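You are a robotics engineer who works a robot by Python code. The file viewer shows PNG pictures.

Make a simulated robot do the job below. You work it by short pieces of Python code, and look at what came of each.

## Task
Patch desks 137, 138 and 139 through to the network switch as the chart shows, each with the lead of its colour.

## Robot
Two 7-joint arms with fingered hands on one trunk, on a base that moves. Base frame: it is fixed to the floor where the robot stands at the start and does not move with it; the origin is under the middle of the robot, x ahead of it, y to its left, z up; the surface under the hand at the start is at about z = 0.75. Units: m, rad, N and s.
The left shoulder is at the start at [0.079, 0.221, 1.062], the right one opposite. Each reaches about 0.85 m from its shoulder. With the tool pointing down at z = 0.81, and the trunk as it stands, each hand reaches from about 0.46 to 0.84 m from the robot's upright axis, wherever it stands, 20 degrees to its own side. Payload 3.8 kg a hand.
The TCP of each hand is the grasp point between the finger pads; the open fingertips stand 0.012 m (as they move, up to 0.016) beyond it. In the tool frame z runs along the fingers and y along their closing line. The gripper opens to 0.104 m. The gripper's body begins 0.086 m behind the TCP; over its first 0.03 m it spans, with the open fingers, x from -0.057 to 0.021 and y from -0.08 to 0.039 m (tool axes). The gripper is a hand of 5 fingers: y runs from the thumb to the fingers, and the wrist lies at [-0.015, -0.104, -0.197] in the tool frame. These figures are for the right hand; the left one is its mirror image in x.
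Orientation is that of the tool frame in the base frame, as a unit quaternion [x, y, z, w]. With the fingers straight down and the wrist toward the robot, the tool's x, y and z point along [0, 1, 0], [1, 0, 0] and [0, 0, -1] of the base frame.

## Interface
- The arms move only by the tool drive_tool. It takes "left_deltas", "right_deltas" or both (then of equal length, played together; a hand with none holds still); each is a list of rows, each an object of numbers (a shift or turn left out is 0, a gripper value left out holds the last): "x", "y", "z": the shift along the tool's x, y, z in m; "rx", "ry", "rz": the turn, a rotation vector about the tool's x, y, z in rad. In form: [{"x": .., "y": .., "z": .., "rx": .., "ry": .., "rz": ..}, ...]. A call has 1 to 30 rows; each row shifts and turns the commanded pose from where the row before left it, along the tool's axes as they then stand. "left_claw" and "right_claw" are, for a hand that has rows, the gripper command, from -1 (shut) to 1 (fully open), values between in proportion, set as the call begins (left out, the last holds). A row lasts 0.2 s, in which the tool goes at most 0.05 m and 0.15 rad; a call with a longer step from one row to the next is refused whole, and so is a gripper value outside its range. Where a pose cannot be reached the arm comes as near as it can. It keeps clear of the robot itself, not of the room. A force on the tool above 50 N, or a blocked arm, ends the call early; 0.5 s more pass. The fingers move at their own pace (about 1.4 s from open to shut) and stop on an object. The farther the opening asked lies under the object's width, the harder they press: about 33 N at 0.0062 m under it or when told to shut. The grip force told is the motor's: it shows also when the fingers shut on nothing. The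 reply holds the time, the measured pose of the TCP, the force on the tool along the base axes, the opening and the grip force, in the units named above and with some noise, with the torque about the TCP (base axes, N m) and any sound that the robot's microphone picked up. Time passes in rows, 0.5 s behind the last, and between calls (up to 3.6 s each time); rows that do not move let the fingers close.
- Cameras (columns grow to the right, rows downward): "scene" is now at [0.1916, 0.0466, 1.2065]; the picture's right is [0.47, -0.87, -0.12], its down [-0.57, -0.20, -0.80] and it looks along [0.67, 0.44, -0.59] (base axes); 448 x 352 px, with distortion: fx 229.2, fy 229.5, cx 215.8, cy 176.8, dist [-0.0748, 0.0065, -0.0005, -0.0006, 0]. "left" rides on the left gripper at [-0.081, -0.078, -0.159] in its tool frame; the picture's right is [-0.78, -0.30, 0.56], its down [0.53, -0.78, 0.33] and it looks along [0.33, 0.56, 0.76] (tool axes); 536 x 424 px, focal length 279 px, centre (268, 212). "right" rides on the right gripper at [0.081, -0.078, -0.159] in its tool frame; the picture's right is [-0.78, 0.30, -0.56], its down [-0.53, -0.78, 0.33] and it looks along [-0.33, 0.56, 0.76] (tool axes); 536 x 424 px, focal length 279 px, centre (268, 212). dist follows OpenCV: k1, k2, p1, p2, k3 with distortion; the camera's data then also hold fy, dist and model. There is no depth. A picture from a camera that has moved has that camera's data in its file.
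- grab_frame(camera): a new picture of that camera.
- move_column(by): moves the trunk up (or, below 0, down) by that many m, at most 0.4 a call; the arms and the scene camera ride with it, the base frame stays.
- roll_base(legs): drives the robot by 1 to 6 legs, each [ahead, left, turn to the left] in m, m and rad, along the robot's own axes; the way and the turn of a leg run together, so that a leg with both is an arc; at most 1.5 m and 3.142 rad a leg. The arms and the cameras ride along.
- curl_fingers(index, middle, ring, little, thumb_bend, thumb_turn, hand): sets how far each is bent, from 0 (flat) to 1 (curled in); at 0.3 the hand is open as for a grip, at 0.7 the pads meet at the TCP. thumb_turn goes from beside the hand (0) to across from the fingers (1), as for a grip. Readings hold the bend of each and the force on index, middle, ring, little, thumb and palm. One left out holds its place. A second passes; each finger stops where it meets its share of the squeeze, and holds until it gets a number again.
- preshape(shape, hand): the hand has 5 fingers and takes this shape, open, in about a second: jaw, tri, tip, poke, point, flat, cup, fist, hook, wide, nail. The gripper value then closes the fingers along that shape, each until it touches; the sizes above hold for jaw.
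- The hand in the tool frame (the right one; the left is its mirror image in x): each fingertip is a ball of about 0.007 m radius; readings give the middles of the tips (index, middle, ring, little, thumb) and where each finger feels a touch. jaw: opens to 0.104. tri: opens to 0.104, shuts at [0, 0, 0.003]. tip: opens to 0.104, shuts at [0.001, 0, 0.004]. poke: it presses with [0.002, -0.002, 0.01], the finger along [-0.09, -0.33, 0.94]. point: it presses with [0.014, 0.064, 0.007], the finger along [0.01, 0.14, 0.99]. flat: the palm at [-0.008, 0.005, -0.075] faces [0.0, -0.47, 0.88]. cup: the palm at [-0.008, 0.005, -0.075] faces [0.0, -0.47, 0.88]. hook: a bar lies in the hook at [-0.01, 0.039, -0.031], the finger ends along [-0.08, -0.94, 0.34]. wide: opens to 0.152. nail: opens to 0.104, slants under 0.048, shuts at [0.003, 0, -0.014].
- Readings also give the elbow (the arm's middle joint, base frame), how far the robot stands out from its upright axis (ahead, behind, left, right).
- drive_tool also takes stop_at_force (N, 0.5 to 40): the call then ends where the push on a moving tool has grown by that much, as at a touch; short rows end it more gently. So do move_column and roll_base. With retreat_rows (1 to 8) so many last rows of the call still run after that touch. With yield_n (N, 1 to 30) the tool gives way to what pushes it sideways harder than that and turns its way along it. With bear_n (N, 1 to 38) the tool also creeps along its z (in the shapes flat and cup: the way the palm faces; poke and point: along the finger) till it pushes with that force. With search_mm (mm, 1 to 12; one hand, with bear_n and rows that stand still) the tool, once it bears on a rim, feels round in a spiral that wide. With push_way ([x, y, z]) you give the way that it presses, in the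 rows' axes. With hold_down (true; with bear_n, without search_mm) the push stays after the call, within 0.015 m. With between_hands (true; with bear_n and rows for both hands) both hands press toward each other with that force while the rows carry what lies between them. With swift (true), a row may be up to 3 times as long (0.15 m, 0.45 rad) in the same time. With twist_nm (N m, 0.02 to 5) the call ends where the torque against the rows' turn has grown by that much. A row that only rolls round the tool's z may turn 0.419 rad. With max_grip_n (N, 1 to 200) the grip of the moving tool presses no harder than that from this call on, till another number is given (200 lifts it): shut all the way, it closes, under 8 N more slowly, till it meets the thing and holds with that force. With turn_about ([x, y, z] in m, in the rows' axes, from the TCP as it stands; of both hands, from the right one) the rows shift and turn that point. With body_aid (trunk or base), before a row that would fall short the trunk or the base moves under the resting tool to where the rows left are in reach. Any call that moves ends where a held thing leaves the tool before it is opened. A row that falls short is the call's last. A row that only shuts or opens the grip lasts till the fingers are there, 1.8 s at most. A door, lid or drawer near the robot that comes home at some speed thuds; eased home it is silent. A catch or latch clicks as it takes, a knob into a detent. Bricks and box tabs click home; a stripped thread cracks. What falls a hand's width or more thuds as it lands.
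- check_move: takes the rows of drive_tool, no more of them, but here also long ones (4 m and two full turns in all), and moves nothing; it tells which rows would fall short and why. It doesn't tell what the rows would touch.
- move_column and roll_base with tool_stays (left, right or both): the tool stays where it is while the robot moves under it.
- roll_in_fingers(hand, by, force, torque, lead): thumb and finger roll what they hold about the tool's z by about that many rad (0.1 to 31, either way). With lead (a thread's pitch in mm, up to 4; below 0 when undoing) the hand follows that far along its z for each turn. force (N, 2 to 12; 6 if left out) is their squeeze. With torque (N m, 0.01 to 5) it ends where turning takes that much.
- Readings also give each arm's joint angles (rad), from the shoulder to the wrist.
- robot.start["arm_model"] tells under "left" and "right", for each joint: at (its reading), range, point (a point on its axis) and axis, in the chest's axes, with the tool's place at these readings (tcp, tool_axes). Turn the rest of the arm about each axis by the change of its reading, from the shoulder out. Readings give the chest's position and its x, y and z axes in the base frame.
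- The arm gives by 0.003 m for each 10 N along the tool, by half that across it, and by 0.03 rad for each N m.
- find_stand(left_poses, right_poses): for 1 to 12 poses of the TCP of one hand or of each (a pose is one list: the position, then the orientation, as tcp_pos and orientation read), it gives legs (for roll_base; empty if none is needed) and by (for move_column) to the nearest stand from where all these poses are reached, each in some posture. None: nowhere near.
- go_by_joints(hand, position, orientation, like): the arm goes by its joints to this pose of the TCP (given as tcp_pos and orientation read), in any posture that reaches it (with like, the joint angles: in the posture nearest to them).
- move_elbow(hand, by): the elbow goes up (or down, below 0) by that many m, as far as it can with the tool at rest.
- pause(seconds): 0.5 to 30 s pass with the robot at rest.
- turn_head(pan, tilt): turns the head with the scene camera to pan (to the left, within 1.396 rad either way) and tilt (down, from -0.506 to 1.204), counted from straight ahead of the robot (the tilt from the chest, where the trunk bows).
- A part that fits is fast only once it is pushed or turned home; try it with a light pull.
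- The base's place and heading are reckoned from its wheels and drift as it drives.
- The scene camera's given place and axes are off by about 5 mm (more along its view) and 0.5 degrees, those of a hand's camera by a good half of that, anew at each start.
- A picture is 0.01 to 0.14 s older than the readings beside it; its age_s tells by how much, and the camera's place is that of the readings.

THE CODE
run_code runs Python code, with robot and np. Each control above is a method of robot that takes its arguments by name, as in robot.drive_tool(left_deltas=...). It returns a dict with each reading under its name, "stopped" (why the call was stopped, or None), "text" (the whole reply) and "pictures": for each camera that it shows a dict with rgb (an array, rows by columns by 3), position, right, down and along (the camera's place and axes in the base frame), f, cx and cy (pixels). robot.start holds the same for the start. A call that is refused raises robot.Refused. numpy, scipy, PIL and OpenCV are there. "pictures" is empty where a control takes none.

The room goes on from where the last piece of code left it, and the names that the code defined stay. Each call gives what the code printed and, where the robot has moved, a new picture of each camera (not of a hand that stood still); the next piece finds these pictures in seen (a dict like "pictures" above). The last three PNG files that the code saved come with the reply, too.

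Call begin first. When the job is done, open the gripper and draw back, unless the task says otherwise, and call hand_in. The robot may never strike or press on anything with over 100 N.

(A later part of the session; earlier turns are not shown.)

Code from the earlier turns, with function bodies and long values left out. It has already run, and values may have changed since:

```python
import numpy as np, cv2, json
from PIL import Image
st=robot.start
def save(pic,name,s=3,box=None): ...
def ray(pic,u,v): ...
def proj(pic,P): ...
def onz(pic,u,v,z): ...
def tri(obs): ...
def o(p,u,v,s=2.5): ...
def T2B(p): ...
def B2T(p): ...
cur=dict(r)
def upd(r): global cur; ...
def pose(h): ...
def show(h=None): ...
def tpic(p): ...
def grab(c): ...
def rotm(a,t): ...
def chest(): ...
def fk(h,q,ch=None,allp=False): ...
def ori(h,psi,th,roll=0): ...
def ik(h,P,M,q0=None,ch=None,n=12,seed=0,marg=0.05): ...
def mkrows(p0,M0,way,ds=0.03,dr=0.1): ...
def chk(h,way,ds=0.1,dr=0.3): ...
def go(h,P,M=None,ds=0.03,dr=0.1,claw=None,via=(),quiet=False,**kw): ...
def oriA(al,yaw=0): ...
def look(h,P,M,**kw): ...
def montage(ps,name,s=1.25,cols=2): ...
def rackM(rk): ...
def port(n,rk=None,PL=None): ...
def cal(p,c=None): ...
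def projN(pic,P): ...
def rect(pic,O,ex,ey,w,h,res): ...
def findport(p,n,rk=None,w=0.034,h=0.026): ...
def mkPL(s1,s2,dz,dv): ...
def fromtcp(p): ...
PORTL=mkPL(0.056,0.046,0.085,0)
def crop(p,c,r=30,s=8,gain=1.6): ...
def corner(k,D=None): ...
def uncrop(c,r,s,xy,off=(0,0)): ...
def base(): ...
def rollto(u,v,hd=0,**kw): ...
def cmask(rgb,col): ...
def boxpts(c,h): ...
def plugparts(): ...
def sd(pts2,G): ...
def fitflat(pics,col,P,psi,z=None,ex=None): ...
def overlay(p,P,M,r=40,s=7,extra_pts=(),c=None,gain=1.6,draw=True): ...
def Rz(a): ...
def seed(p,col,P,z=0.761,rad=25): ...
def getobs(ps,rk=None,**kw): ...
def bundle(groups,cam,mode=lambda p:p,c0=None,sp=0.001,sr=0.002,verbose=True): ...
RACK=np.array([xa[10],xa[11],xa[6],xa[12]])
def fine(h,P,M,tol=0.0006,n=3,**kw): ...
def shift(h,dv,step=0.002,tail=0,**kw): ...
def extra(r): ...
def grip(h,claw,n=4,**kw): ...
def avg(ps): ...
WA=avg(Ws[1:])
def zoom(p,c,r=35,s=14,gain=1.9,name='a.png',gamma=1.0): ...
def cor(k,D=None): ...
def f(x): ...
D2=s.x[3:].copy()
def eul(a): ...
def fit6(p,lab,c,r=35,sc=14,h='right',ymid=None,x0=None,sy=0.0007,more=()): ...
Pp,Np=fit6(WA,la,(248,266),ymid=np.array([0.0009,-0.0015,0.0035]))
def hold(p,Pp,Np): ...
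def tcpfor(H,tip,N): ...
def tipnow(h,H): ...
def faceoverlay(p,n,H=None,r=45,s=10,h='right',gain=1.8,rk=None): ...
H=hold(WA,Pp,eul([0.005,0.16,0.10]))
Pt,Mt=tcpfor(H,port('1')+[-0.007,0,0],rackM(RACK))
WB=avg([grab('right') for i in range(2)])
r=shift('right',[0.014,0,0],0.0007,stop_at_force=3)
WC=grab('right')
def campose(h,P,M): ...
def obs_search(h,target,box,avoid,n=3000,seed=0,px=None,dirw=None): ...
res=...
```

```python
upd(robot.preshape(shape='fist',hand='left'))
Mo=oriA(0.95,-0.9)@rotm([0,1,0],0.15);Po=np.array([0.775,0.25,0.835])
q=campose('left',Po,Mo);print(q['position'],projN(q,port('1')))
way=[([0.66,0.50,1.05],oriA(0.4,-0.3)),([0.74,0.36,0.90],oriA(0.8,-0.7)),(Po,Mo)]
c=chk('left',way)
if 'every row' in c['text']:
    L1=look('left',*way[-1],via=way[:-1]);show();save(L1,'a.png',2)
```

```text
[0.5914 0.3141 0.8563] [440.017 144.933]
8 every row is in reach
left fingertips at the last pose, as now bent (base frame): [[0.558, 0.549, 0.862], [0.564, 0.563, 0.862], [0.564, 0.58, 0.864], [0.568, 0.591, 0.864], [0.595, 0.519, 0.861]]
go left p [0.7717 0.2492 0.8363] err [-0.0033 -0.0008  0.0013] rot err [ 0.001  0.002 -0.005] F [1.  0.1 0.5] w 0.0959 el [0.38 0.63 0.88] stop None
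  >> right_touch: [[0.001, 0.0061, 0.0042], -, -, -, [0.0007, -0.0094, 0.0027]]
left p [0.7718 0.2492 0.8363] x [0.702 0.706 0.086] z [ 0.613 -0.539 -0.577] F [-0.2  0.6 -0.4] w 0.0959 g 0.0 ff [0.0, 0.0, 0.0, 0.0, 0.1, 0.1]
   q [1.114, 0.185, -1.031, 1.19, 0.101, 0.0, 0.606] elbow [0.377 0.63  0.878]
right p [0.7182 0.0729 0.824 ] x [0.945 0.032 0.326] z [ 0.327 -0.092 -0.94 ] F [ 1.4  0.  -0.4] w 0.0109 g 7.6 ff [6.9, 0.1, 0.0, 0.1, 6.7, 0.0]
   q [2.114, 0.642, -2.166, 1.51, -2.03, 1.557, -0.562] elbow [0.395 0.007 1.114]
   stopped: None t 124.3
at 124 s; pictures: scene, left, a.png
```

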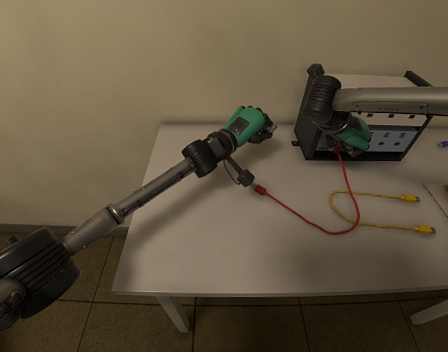

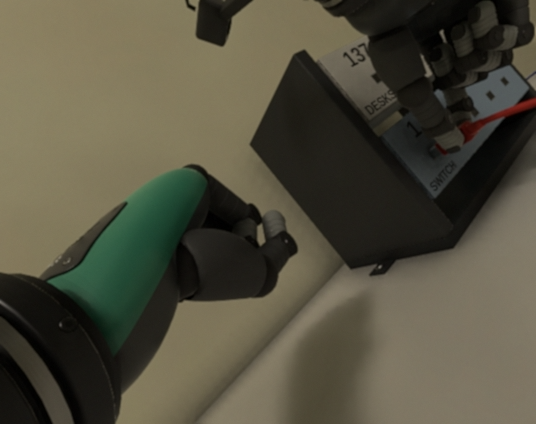

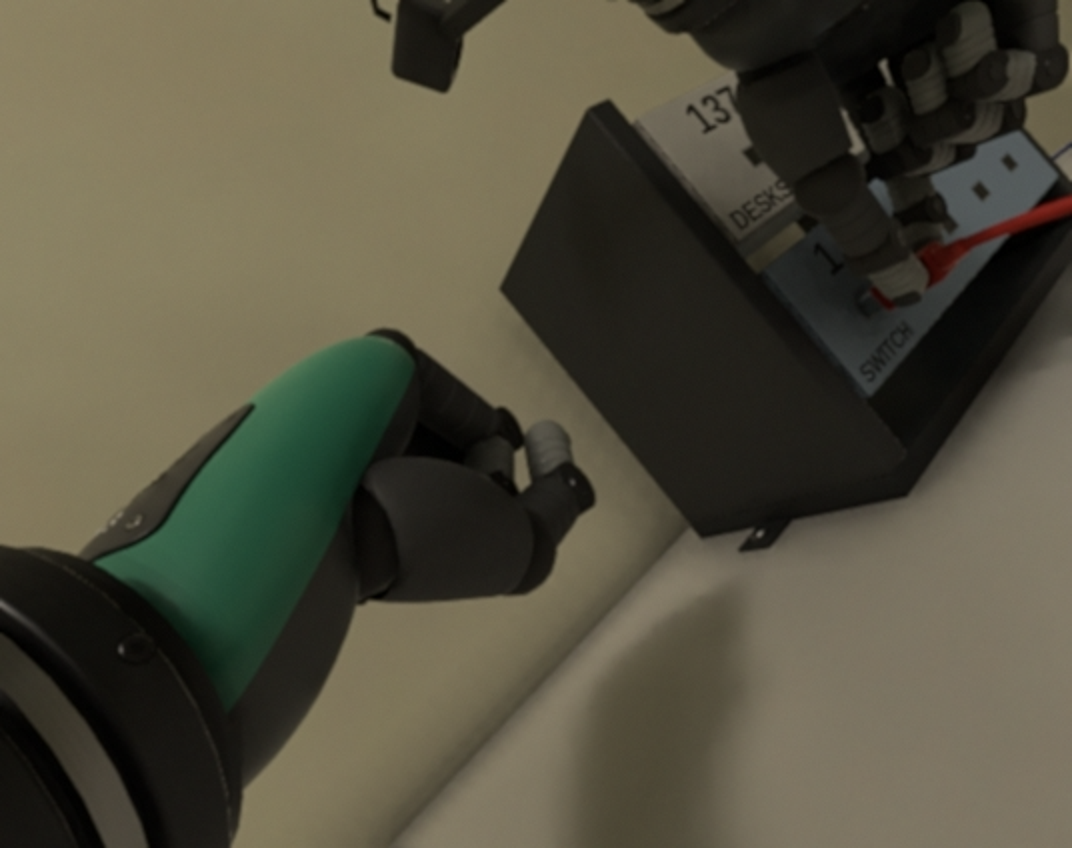

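```python
L1=avg([grab('left') for i in range(3)]);WD=grab('right')
montage([crop(L1,(445,145),35,9,2.3)[0],crop(WD,(240,264),35,9,2.3)[0]],'a.png',1)
```

```text
at 124 s; pictures: a.png
```

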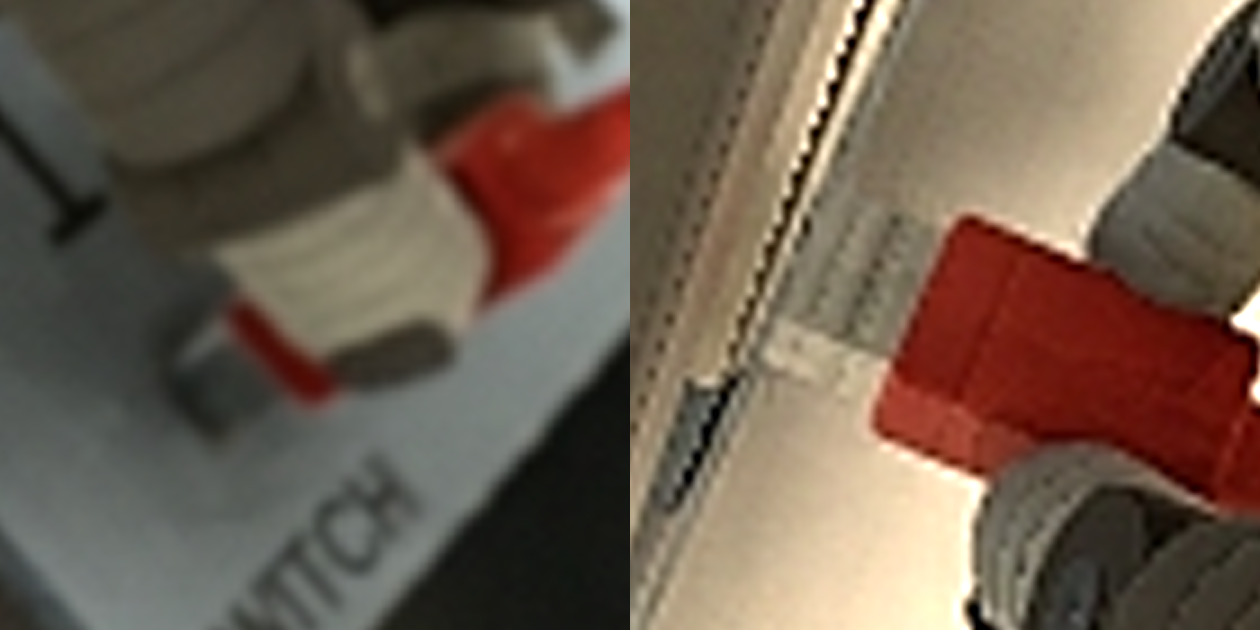

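```python
def both(name='a.png',cl=(445,145),cr=(240,264)):
    a=grab('left');b=grab('right');montage([crop(a,cl,35,9,2.3)[0],crop(b,cr,35,9,2.3)[0]],name,1);return a,b
r=shift('right',[0.008,0,0],0.0005,stop_at_force=6)
print('tip-port',(tipnow('right',H)-port('1'))*1000,r['right_moment'],r['right_fingertips'])
both();
```

```text
shift [0.72   0.0718 0.8245] moved [ 1.8 -1.1  0.5] F [-0.7  0.2 -1. ] w 0.0088 ff [14.5, 0.0, 0.1, 0.0, 14.4, 0.1] stop stopped in row 9 (right hand): the force on the tool changed by as much as was asked; the commanded pose now lies on the row's line, as far along as the tool got
  >> right_touch: [[0.0006, 0.006, 0.0039], -, -, -, [0.0014, -0.009, 0.0028]]
tip-port [ 5.0787 -0.3485 -1.2074] [0.01, 0.01, 0.01] [[0.0008, 0.01, 0.0039], [-0.0081, -0.0017, -0.0588], [-0.0253, -0.0042, -0.0657], [-0.0373, -0.0055, -0.0708], [0.0007, -0.0146, 0.0032]]
at 127 s; pictures: scene, a.png
```

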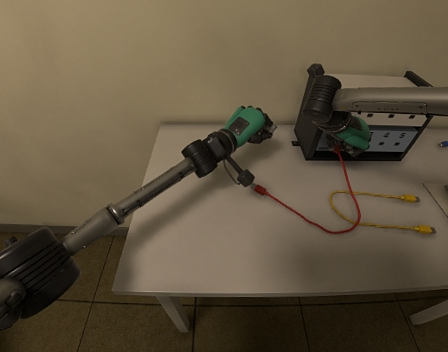

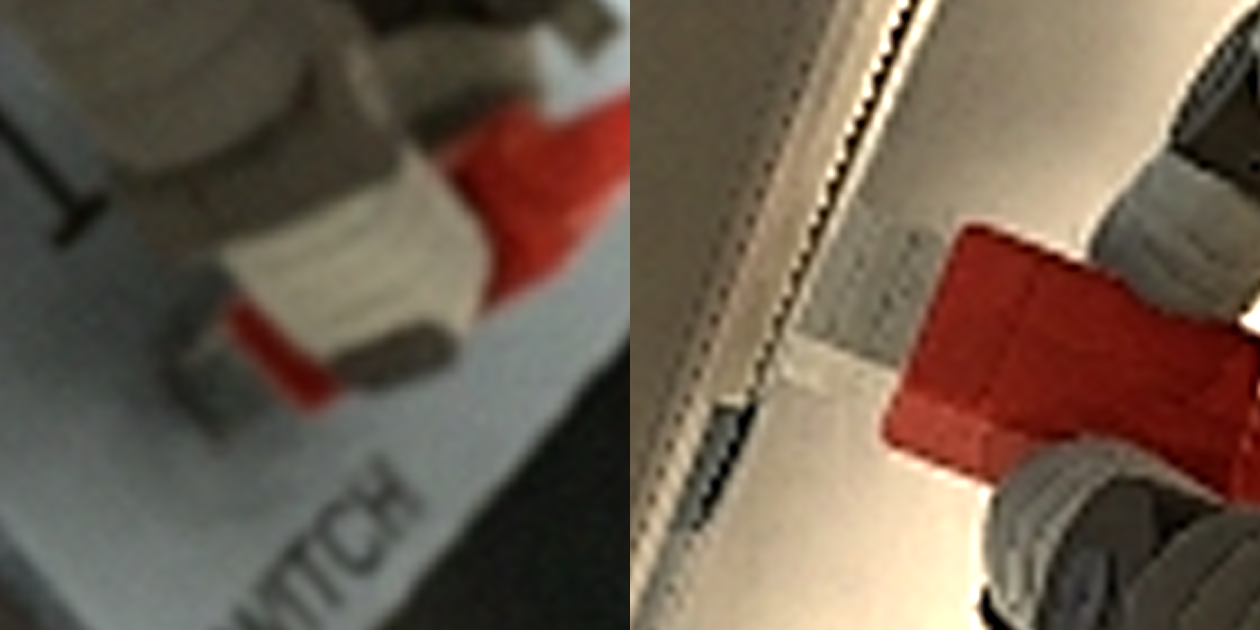

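```python
LC=avg([grab('left') for i in range(4)]);RC=grab('right')
r=shift('right',[-0.014,0,0],0.002,tail=2)
LF=avg([grab('left') for i in range(4)]);RF=grab('right')
montage([crop(p,(437,152),20,16,2.8)[0] for p in(LC,LF)],'a.png',1)
zoom(RF,(240,264),name='b.png',gain=2.0)
print(LC['position'],LF['position'])
```

```text
shift [0.7056 0.0712 0.8251] moved [-14.3  -0.6   0.6] F [-0.3  0.2 -0.1] w 0.0087 ff [6.7, 0.0, 0.0, 0.1, 6.5, 0.1] stop None
  >> right_touch: [[0.0014, 0.0061, 0.0036], -, -, -, [0.0029, -0.0089, 0.0034]]
[0.5889 0.3147 0.8578] [0.5889 0.3146 0.8577]
at 129 s; pictures: scene, right, a.png, b.png
```

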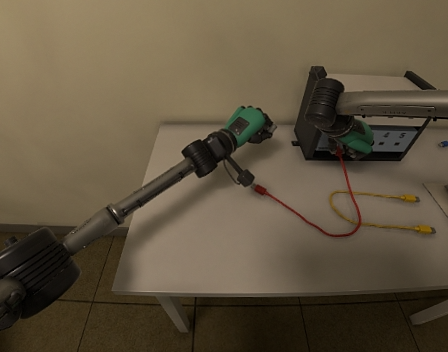

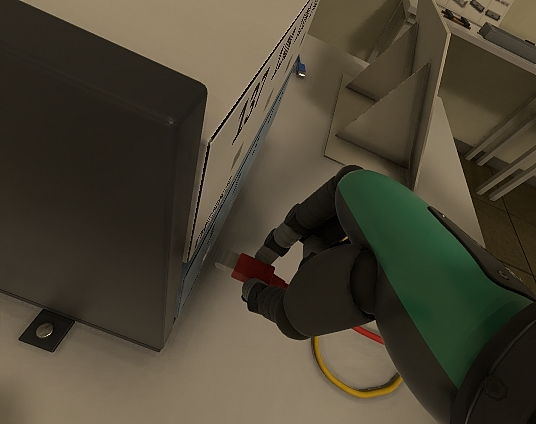

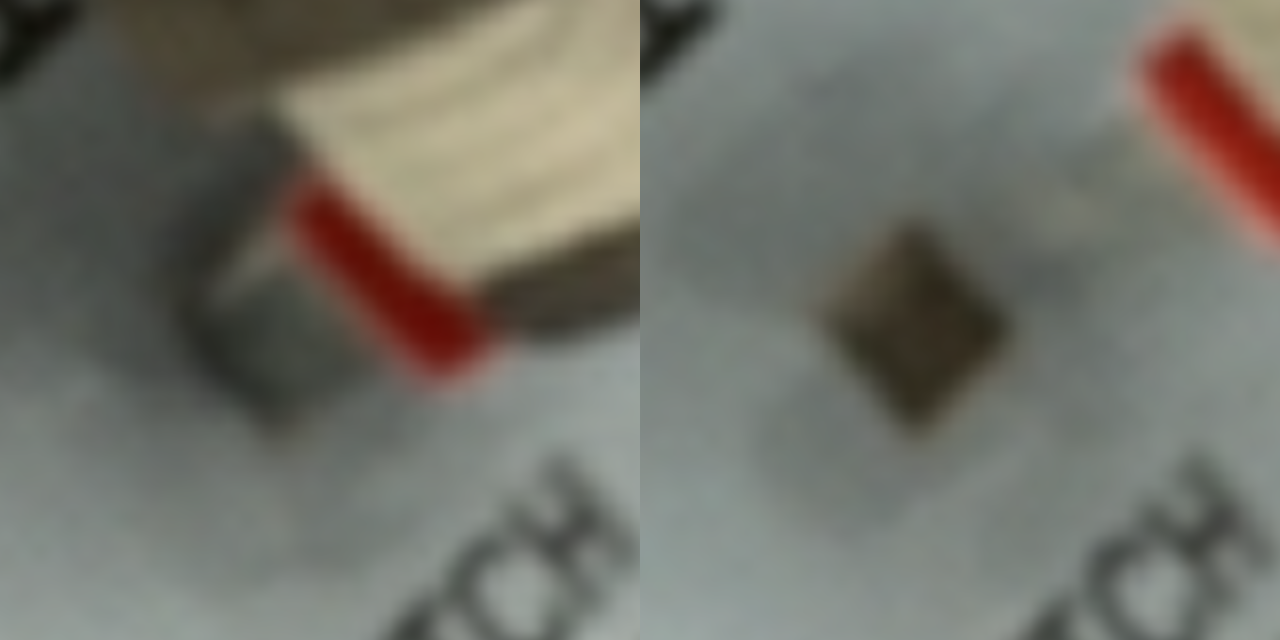

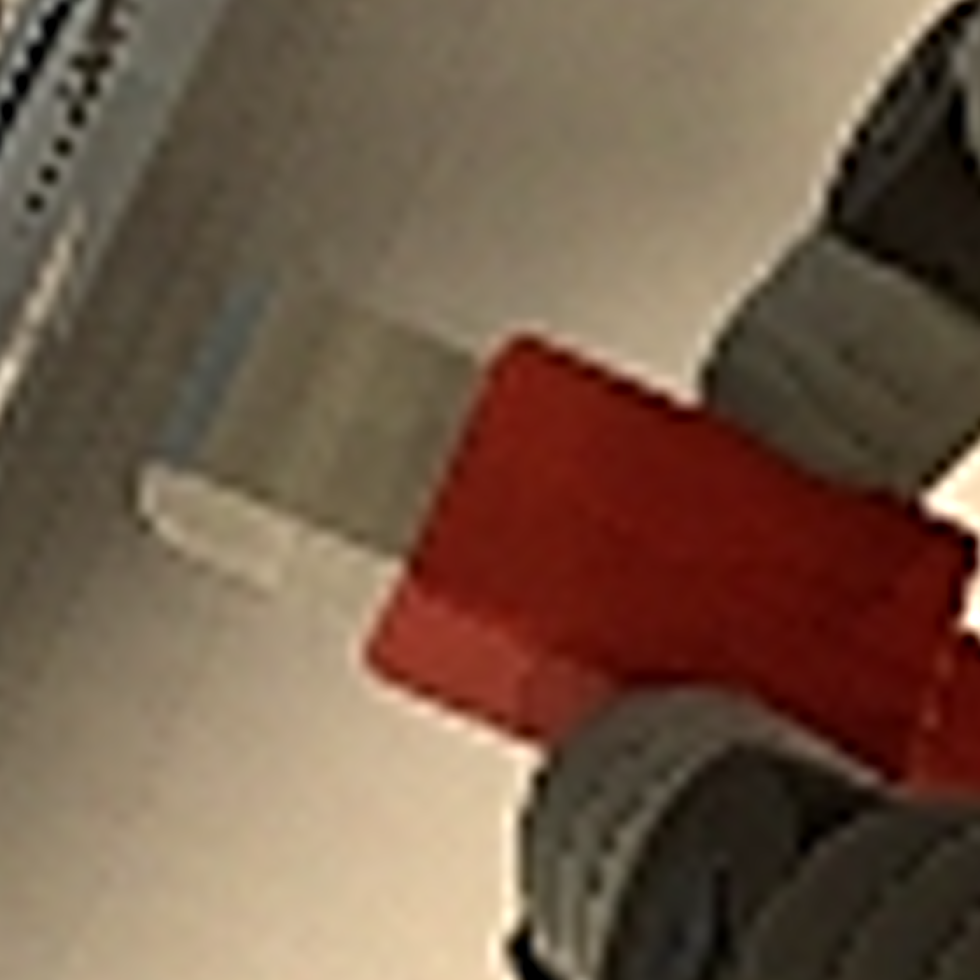

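```python
_extra=extra
def extra(r):
    for l in r['text'].split('\n'):
        k=l.split(':')[0]
        if k in st or k.endswith('mean force') or k.endswith('_touch') or 'joints allow' in k or l==r.get('stopped'): continue
        print('  >>',l)
H=hold(WA,Pp,eul([0.0,0.16,0.16]))
Pt,Mt=tcpfor(H,port('1')+[-0.006,0.0,-0.0005],rackM(RACK))
go('right',Pt,Mt,ds=0.002,dr=0.02);fine('right',Pt,Mt)
r=shift('right',[0.010,0,0],0.0006,stop_at_force=2)
print('tip-port',(tipnow('right',H)-port('1'))*1000)
both('a.png');
def push(h,bear,search=None,n=5,way=(1,0,0),**kw):
    p,m=pose(h);w=[float(a) for a in m.T@(rackM(RACK)@np.array(way))]
    a={h+'_deltas':[{}]*n,'bear_n':bear,'push_way':w}
    if search:a['search_mm']=search
    r=upd(robot.drive_tool(**a,**kw));p2,m=pose(h)
    print('push',p2,'moved',((p2-p)*1000).round(1),'F',B2T(r.get(h+'_mean force',r[h+'_wrist_force'])).round(1),'w',r[h+'_width'],'ff',r[h+'_finger forces'],'stop',r['stopped'],'t',r['time']);extra(r);return r
```

```text
go right p [0.7077 0.073  0.8249] err [-0.0012  0.0005 -0.0004] rot err [ 0.005 -0.002  0.004] F [ 0.   0.  -0.3] w 0.0093 el [0.39 0.   1.11] stop None
fine [0.7106 0.0724 0.8254] err [ 1.7 -0.1  0.1] rot [ 0.005 -0.     0.002] F [-1.2  0.2 -0.9]
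shift [0.7172 0.0726 0.825 ] moved [ 6.6  0.1 -0.4] F [-1.3 -0.7 -0.5] w 0.0086 ff [8.2, 0.1, 0.1, 0.1, 7.7, 0.0] stop stopped in row 14 (right hand): the force on the tool changed by as much as was asked; the commanded pose now lies on the row's line, as far along as the tool got
tip-port [ 2.3403  0.16   -0.7849]
at 135 s; pictures: scene, right, a.png
```

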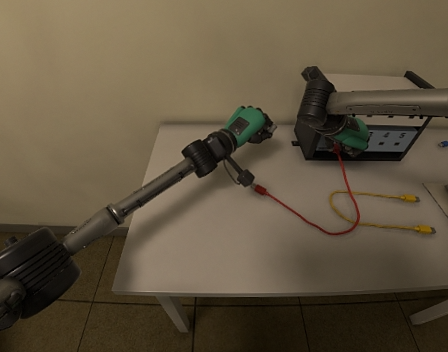

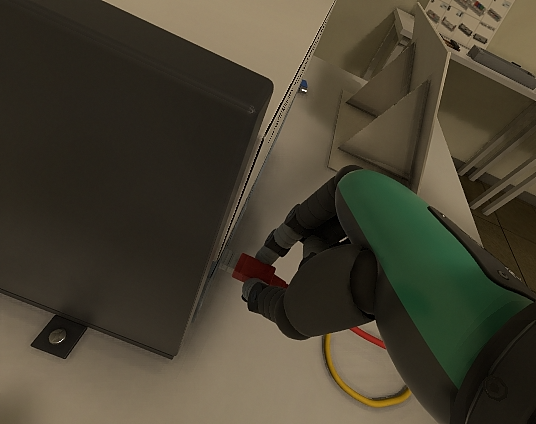

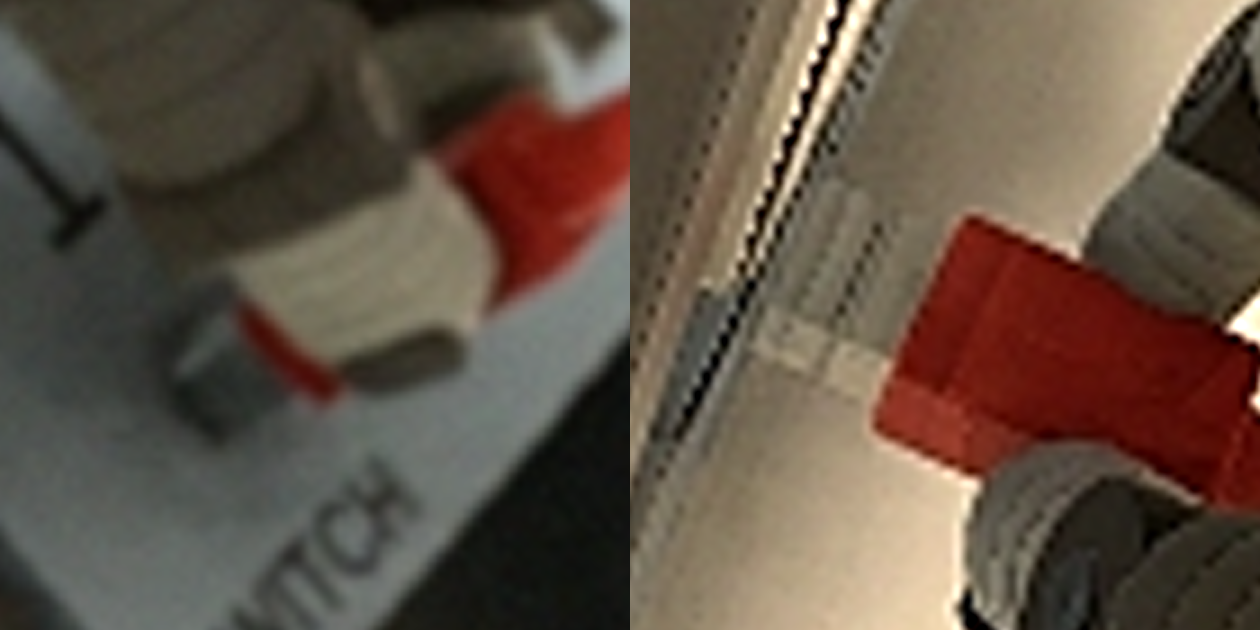

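```python
r=push('right',10,2.5)
print('tip-port',(tipnow('right',H)-port('1'))*1000,r['right_fingertips'],r['right_moment'])
both('a.png');
```

```text
push [0.7241 0.0739 0.8235] moved [ 6.8  1.4 -1.5] F [-6.1 -0.2  0.1] w 0.0087 ff [14.6, 0.0, 0.0, 0.0, 14.2, 0.0] stop stopped in row 5 (right hand): it sank and bears again, or is held from two sides; the commanded pose is now the measured one t 145.1
  >> the right tool went since the first touch: [0.006, 0.0042, -0.001]
tip-port [ 9.0898  1.6957 -2.5848] [[0.0016, 0.0106, 0.0036], [-0.0081, -0.0017, -0.0588], [-0.0253, -0.0042, -0.0657], [-0.0374, -0.0046, -0.0702], [0.0002, -0.0137, 0.0038]] [0.01, -0.01, 0.01]
at 145 s; pictures: scene, right, a.png
```

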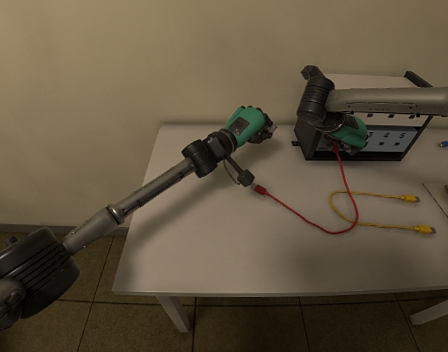

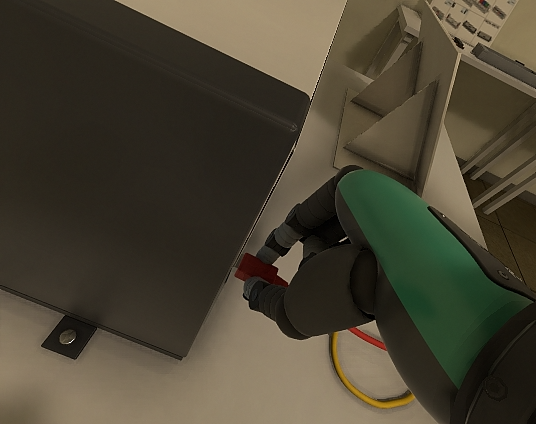

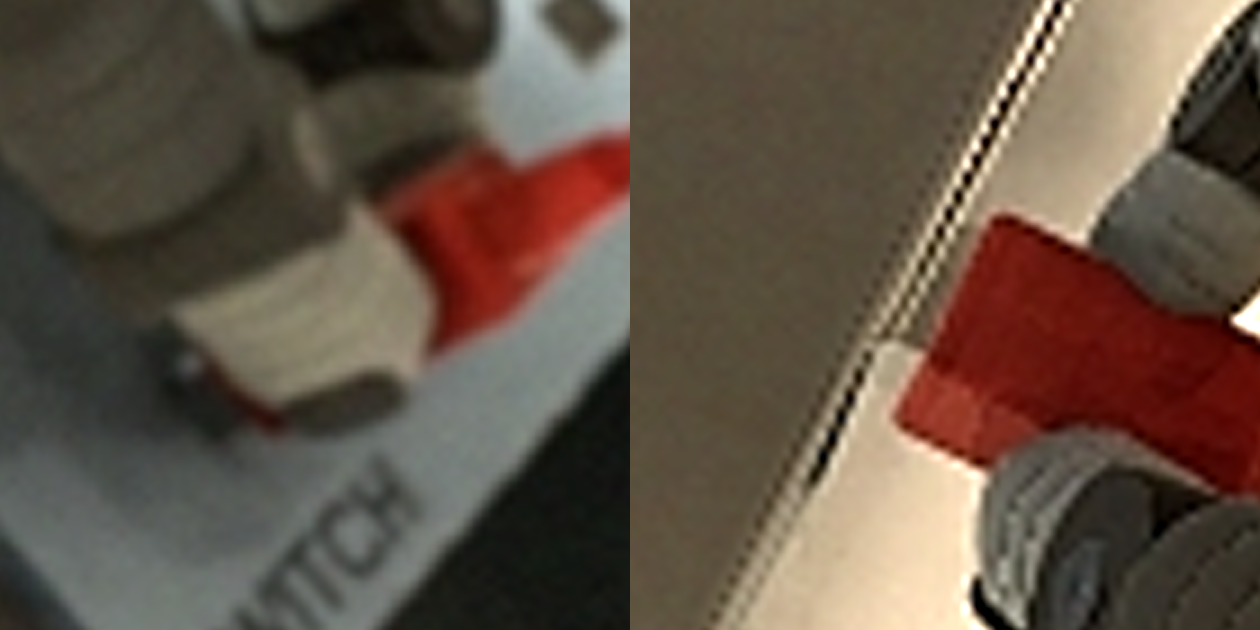

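```python
r=push('right',15,None,n=8)
print('tip-port',(tipnow('right',H)-port('1'))*1000,r['right_fingertips'],r['right_moment'],r.get('right_touch'))
both('a.png');
```

```text
push [0.7265 0.072  0.8247] moved [ 2.4 -1.9  1.2] F [-10.3  -0.7   0.8] w 0.0091 ff [15.4, 0.1, 0.1, 0.0, 14.3, 0.1] stop None t 146.9
tip-port [11.4586 -0.3947 -1.6313] [[0.0016, 0.0106, 0.0036], [-0.0081, -0.0017, -0.0588], [-0.0253, -0.0042, -0.0657], [-0.0374, -0.0046, -0.0702], [-0.0014, -0.0148, 0.0024]] [0.05, 0.01, -0.07] [[0.0005, 0.0067, 0.0038], None, None, None, [-0.0005, -0.0095, 0.0029]]
at 147 s; pictures: scene, a.png
```

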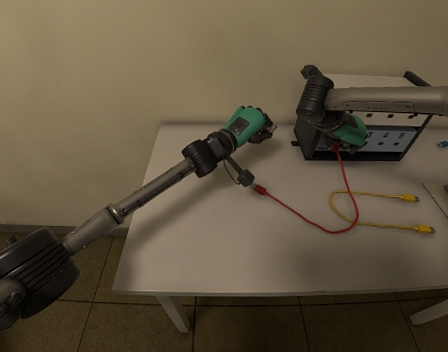

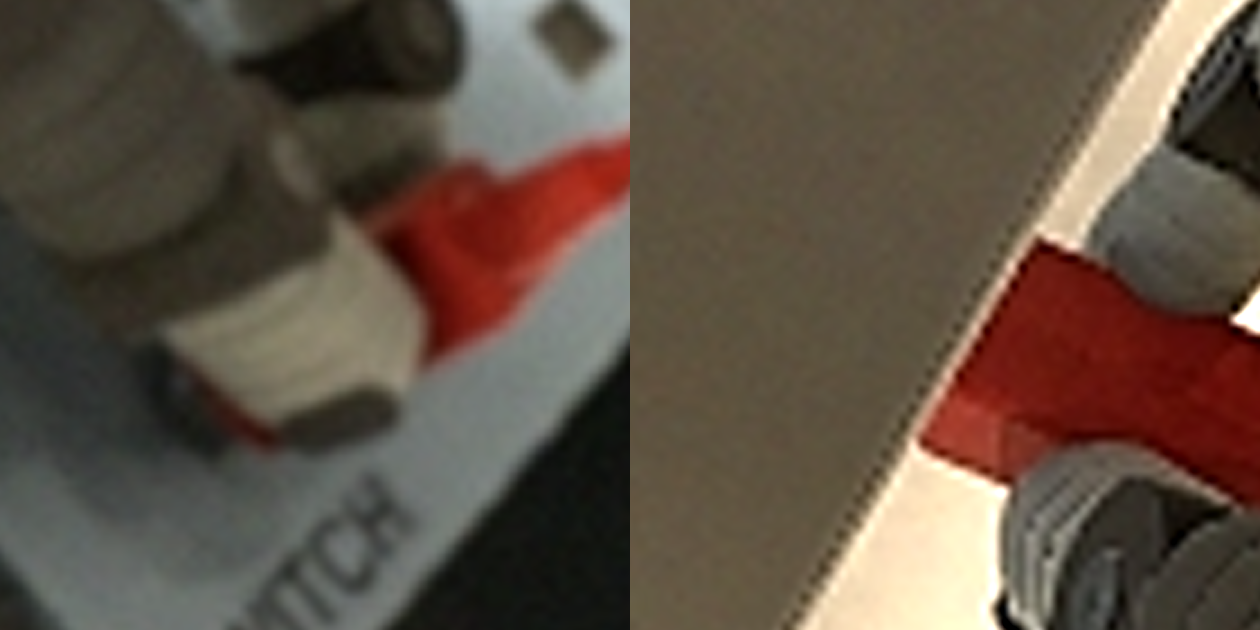

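```python
r=push('right',18,None,n=12)
print('tip-port',(tipnow('right',H)-port('1'))*1000,r['right_fingertips'],r['right_moment'],r.get('right_touch'),r['right_wrist_force'])
both('a.png');
```

```text
push [0.7325 0.0736 0.8243] moved [ 6.   1.6 -0.4] F [-13.9  -1.    0.5] w 0.0086 ff [14.3, 0.0, 0.1, 0.0, 13.2, 0.0] stop None t 149.5
  >> heard: snap
tip-port [17.4185  1.2826 -2.0438] [[0.0009, 0.0112, 0.0038], [-0.0081, -0.0017, -0.0588], [-0.0253, -0.0042, -0.0657], [-0.0374, -0.0046, -0.0702], [-0.0003, -0.0135, 0.0014]] [0.01, 0.04, -0.01] [[0.0014, 0.0066, 0.0036], None, None, None, [0.0009, -0.0094, 0.0034]] [-14.1, -7.9, -0.2]
at 150 s; pictures: scene, right, a.png
```

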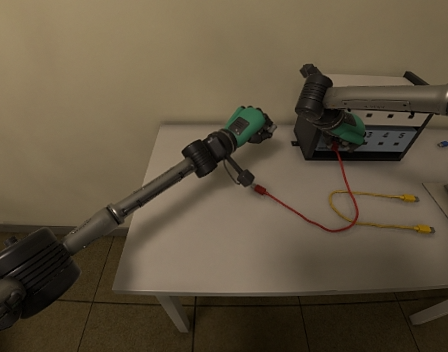

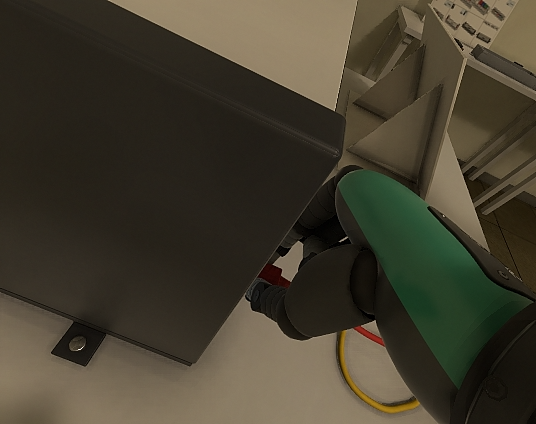

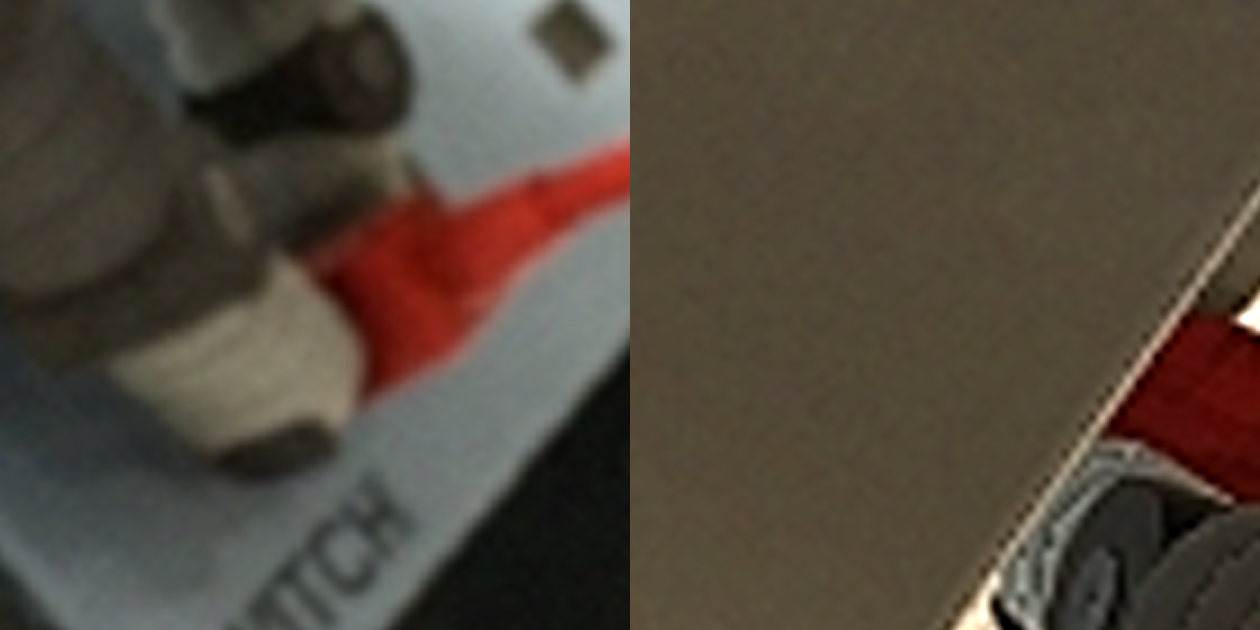

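```python
r=upd(robot.pause(seconds=0.6));print(B2T(r['right_mean force']),pose('right')[0])
r=push('right',3,None,n=8,way=(-1,0,0))
both('a.png');
```

```text
[-15.7256  -1.6387   0.6   ] [0.733  0.0736 0.8243]
push [0.7278 0.0738 0.8235] moved [-5.2  0.2 -0.8] F [-0.1 -1.1  0.1] w 0.0085 ff [13.8, 0.0, 0.0, 0.1, 13.2, 0.1] stop None t 151.9
at 152 s; pictures: scene, right, a.png
```

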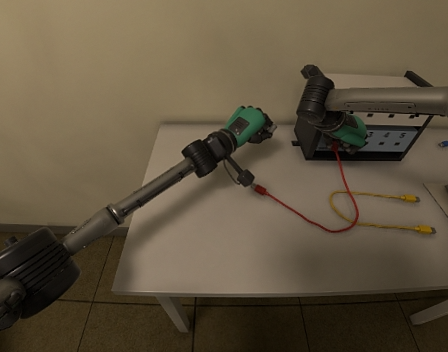

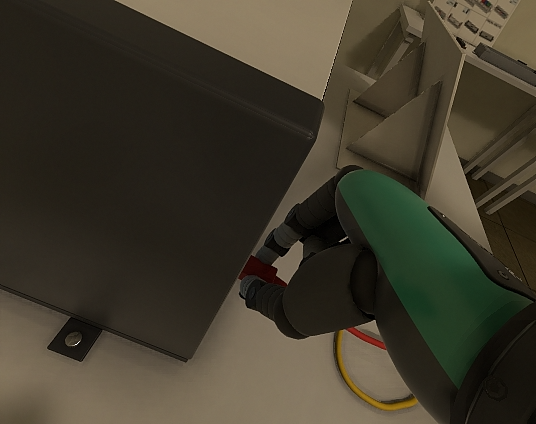

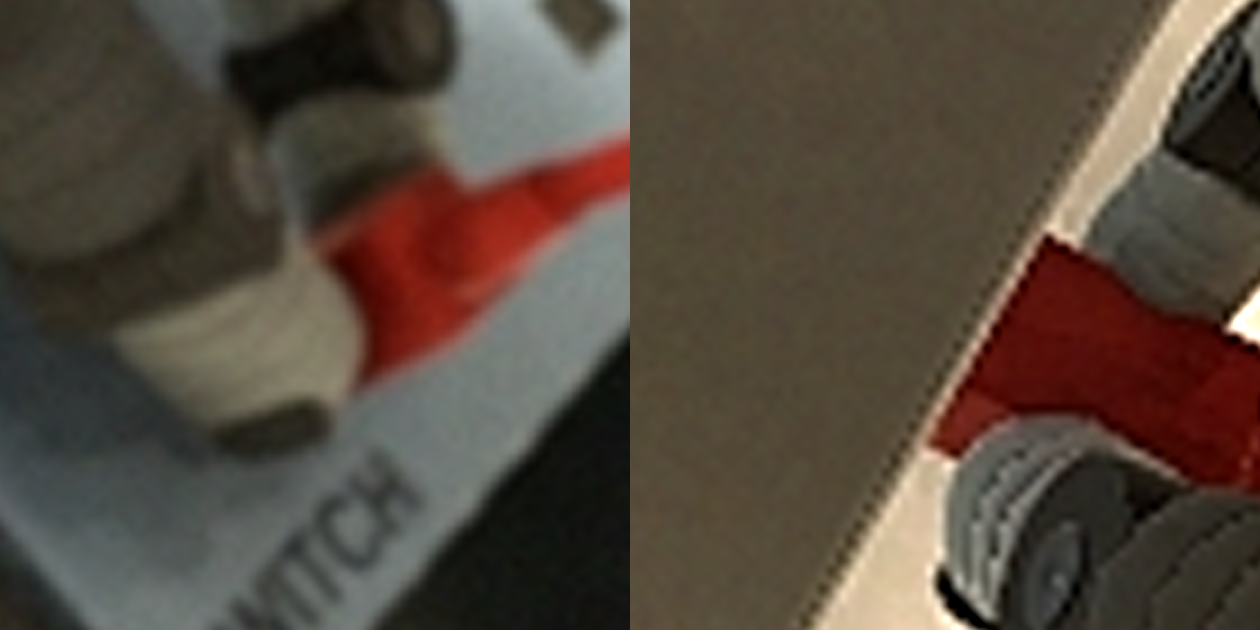

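```python
r=shift('right',[-0.004,0,0],0.0004,stop_at_force=3)
r=upd(robot.pause(seconds=0.5));print(B2T(r['right_mean force']),pose('right')[0],r['right_fingertips'])
both('a.png');
```

```text
shift [0.7289 0.0738 0.8236] moved [ 1.1 -0.   0.1] F [ 3.7 -1.6  0.9] w 0.0087 ff [15.4, 0.0, 0.0, 0.1, 14.2, 0.1] stop stopped in row 10 (right hand): the force on the tool changed by as much as was asked; the commanded pose now lies on the row's line, as far along as the tool got
[ 2.5944 -1.3289  0.77  ] [0.729  0.0738 0.8236] [[0.0012, 0.0108, 0.0038], [-0.0081, -0.0017, -0.0588], [-0.0253, -0.0042, -0.0657], [-0.0374, -0.0046, -0.0702], [0.0012, -0.0138, 0.0027]]
at 155 s; pictures: scene, a.png
```

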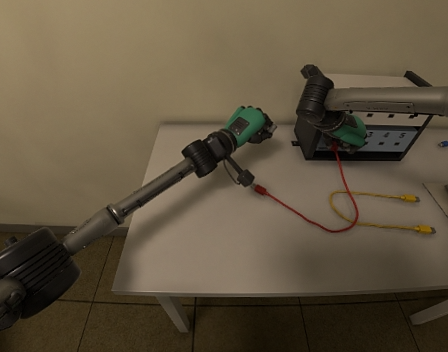

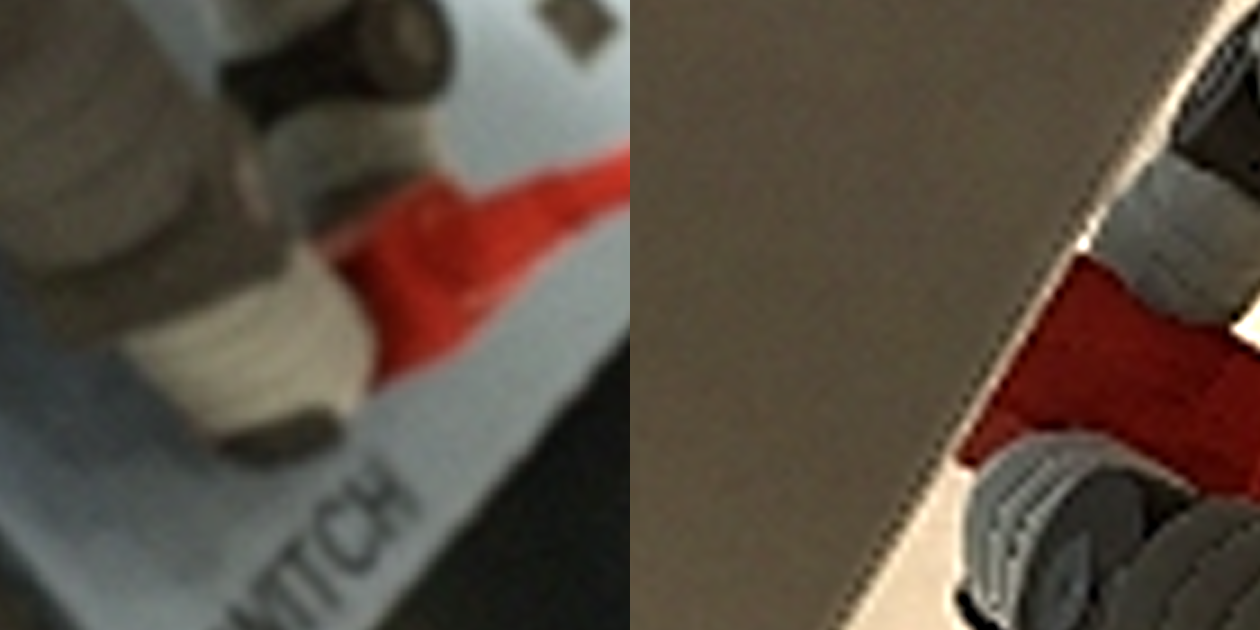

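```python
r=grip('right',-0.45,5)
p,m=pose('right')
go('right',p+[-0.045,0,0.07],m,via=[(p+[-0.012,0,0.025],m)],ds=0.008,stop_at_force=5)
L2=avg([grab('left') for i in range(3)]);R2=grab('right')
montage([crop(L2,(445,145),45,7,2.3)[0],crop(R2,projN(cal(R2),port('1')),45,7,2.0)[0]],'a.png',1)
```

```text
grip w 0.0307 g 0.1 ff [0.0, 0.1, 0.0, 0.1, 0.1, 0.0] F [ 0.5 -0.6  0.3] p [0.7283 0.0754 0.822 ] tips [0.0003, 0.0222, 0.0041] [-0.0001, -0.0213, 0.0031] None
go right p [0.6831 0.0734 0.8937] err [-0.0002 -0.0019  0.0017] rot err [-0.002 -0.002 -0.   ] F [ 0.  -0.2  0.7] w 0.0307 el [ 0.37 -0.01  1.14] stop None
at 161 s; pictures: scene, right, a.png
```

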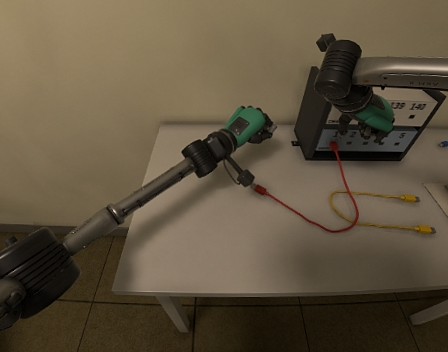

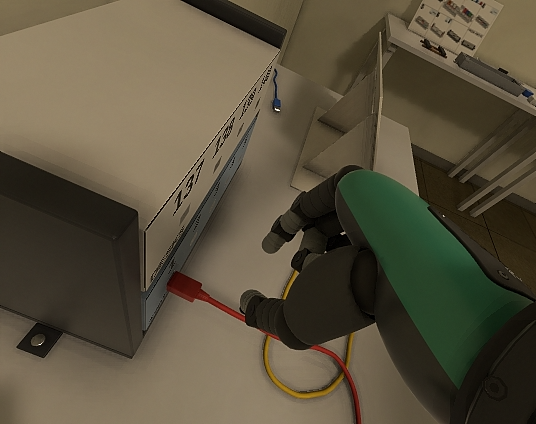

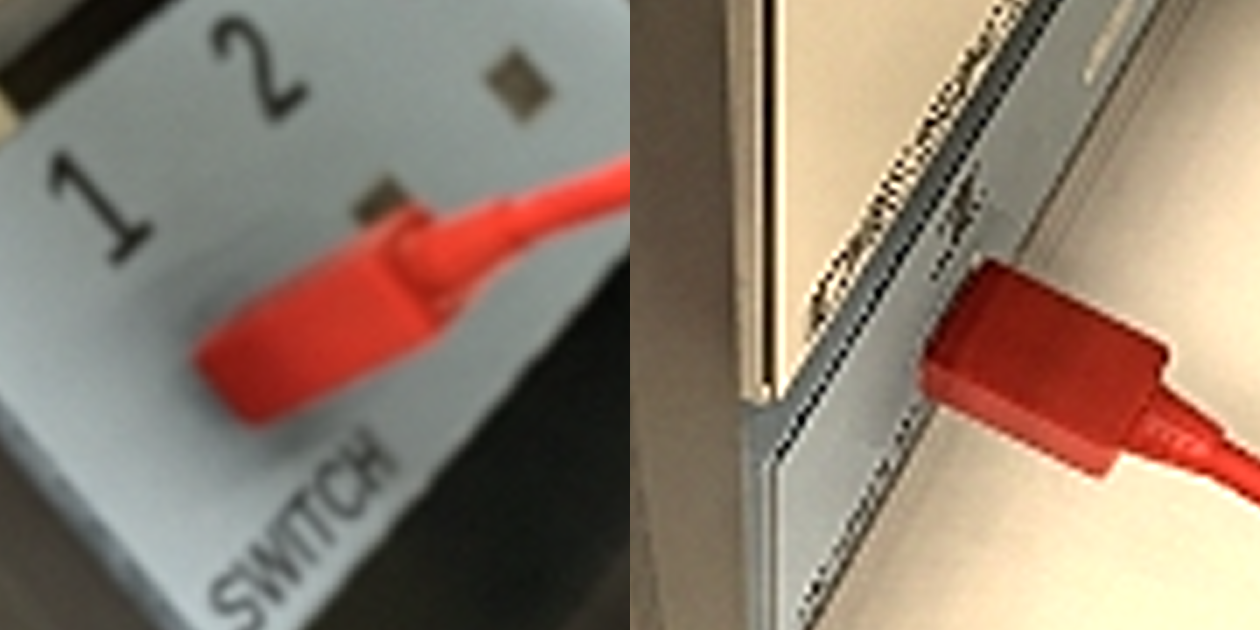

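```python
go('right',[0.58,0.10,1.12],oriA(0.1,0.3),via=[([0.63,0.08,1.0],ori('right',0.3,0.3))])
go('left',[0.62,0.58,1.10],oriA(0.3,-0.3),via=[([0.72,0.36,0.92],oriA(0.8,-0.7))])
upd(robot.preshape(shape='tip',hand='left'))
r=grip('left',-0.3,3,max_grip_n=15)
show()
rollto(0.07,-0.10)
show()
```

```text
go right p [0.5782 0.1017 1.1182] err [-0.0018  0.0017 -0.0018] rot err [ 0.003 -0.001 -0.003] F [ 0.9 -0.   0.8] w 0.0307 el [ 0.24 -0.11  1.13] stop None
go left p [0.6206 0.5819 1.0989] err [ 0.0006  0.0019 -0.0011] rot err [ 0.002 -0.002 -0.   ] F [0.2 0.6 0.1] w 0.0959 el [0.29 0.85 1.08] stop None
grip w 0.036 g 0.0 ff [0.0, 0.0, 0.1, 0.0, 0.1, 0.1] F [ 0.1  0.1 -0. ] p [0.6218 0.5817 1.0993] tips [0.0003, 0.0261, 0.0045] [0.0, -0.0255, 0.0028] None
left p [0.6218 0.5817 1.0993] x [0.296 0.955 0.003] z [ 0.284 -0.085 -0.955] F [0.7 0.3 0.1] w 0.036 g 0.0 ff [0.0, 0.0, 0.1, 0.0, 0.1, 0.1]
   q [1.787, 1.101, -0.929, 2.005, 1.302, -1.339, 0.567] elbow [0.293 0.851 1.075]
right p [0.5779 0.1021 1.1183] x [-0.294  0.956  0.001] z [ 0.098  0.031 -0.995] F [-0.3  0.3  0.7] w 0.0307 g 0.0 ff [0.1, 0.0, 0.0, 0.0, 0.1, 0.0]
   q [2.608, 1.288, -1.724, 1.89, -1.419, 1.368, -2.775] elbow [ 0.233 -0.11   1.134]
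   stopped: None t 171.6
base [ 0.0732 -0.1042  0.007 ] None
left p [0.6266 0.1015 1.1002] x [0.298 0.954 0.003] z [ 0.284 -0.086 -0.955] F [-0.4  1.1 -0.2] w 0.036 g 0.3 ff [0.0, 0.0, 0.0, 0.0, 0.0, 0.0]
   q [1.787, 1.1, -0.929, 2.004, 1.302, -1.339, 0.567] elbow [0.299 0.369 1.074]
right p [ 0.5831 -0.3793  1.1191] x [-0.292  0.956  0.001] z [ 0.098  0.031 -0.995] F [-0.5  0.2  0.5] w 0.0307 g 0.1 ff [0.0, 0.0, 0.0, 0.0, 0.0, 0.1]
   q [2.608, 1.288, -1.724, 1.89, -1.419, 1.368, -2.775] elbow [ 0.233 -0.596  1.137]
   stopped: None t 174.8
at 175 s; pictures: scene, right, left
```

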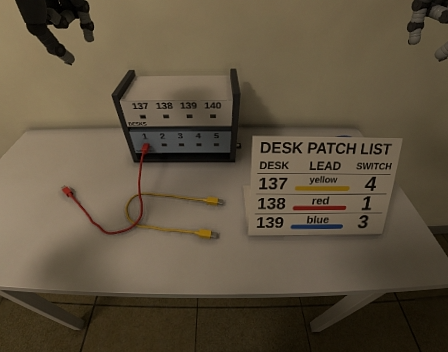

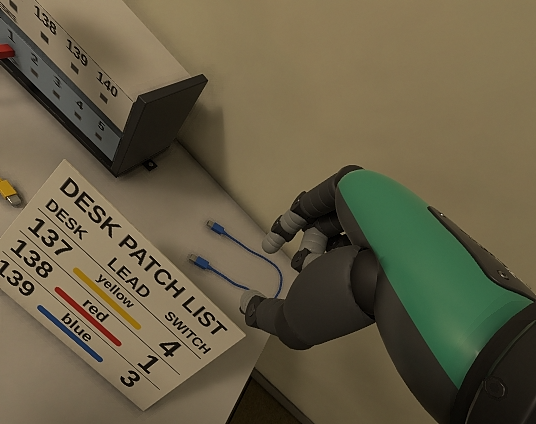

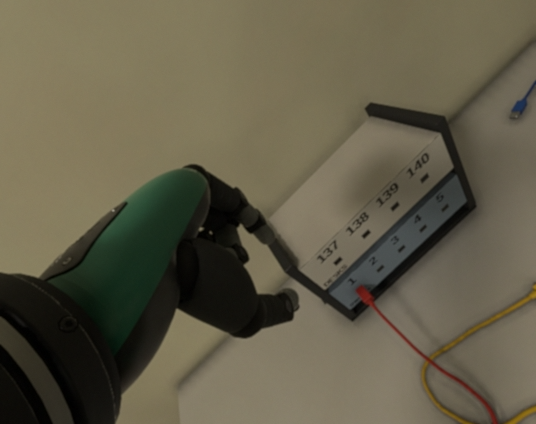

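```python
XL=[grab('left')];XR=[grab('right')]
poses=[([0.60,0.06,0.94],oriA(0.5)),([0.66,0.06,0.90],oriA(0.7,0.45)),([0.64,0.06,0.90],oriA(0.6,-0.4)),([0.60,0.0,0.89],ori('left',-1.0,0.1)),([0.62,0.0,0.89],ori('left',-0.6,0.7)),([0.65,0.04,0.93],ori('left',0,0.9)),([0.65,0.05,0.92],ori('left',-0.2,0.5))]
c=chk('left',poses,ds=0.2,dr=0.5)
if 'every row' in c['text']:
    for P,M in poses: XL.append(look('left',P,M))
    montage(XL[1:],'a.png',0.65,4)
```

```text
12 left hand would fall short: row 11 (row 11: joint 6, 7 at its end (1 is at the shoulder); short by 0.01 m and 0.105 rad; another posture of the arm reaches the last pose; with body_aid the robot looks for a place from which the rows are in reach)
left fingertips at the last pose, as now bent (base frame): [[0.571, 0.332, 0.915], [0.546, 0.296, 0.955], [0.529, 0.289, 0.955], [0.517, 0.284, 0.955], [0.582, 0.281, 0.915]]
at 175 s; pictures: scene
```

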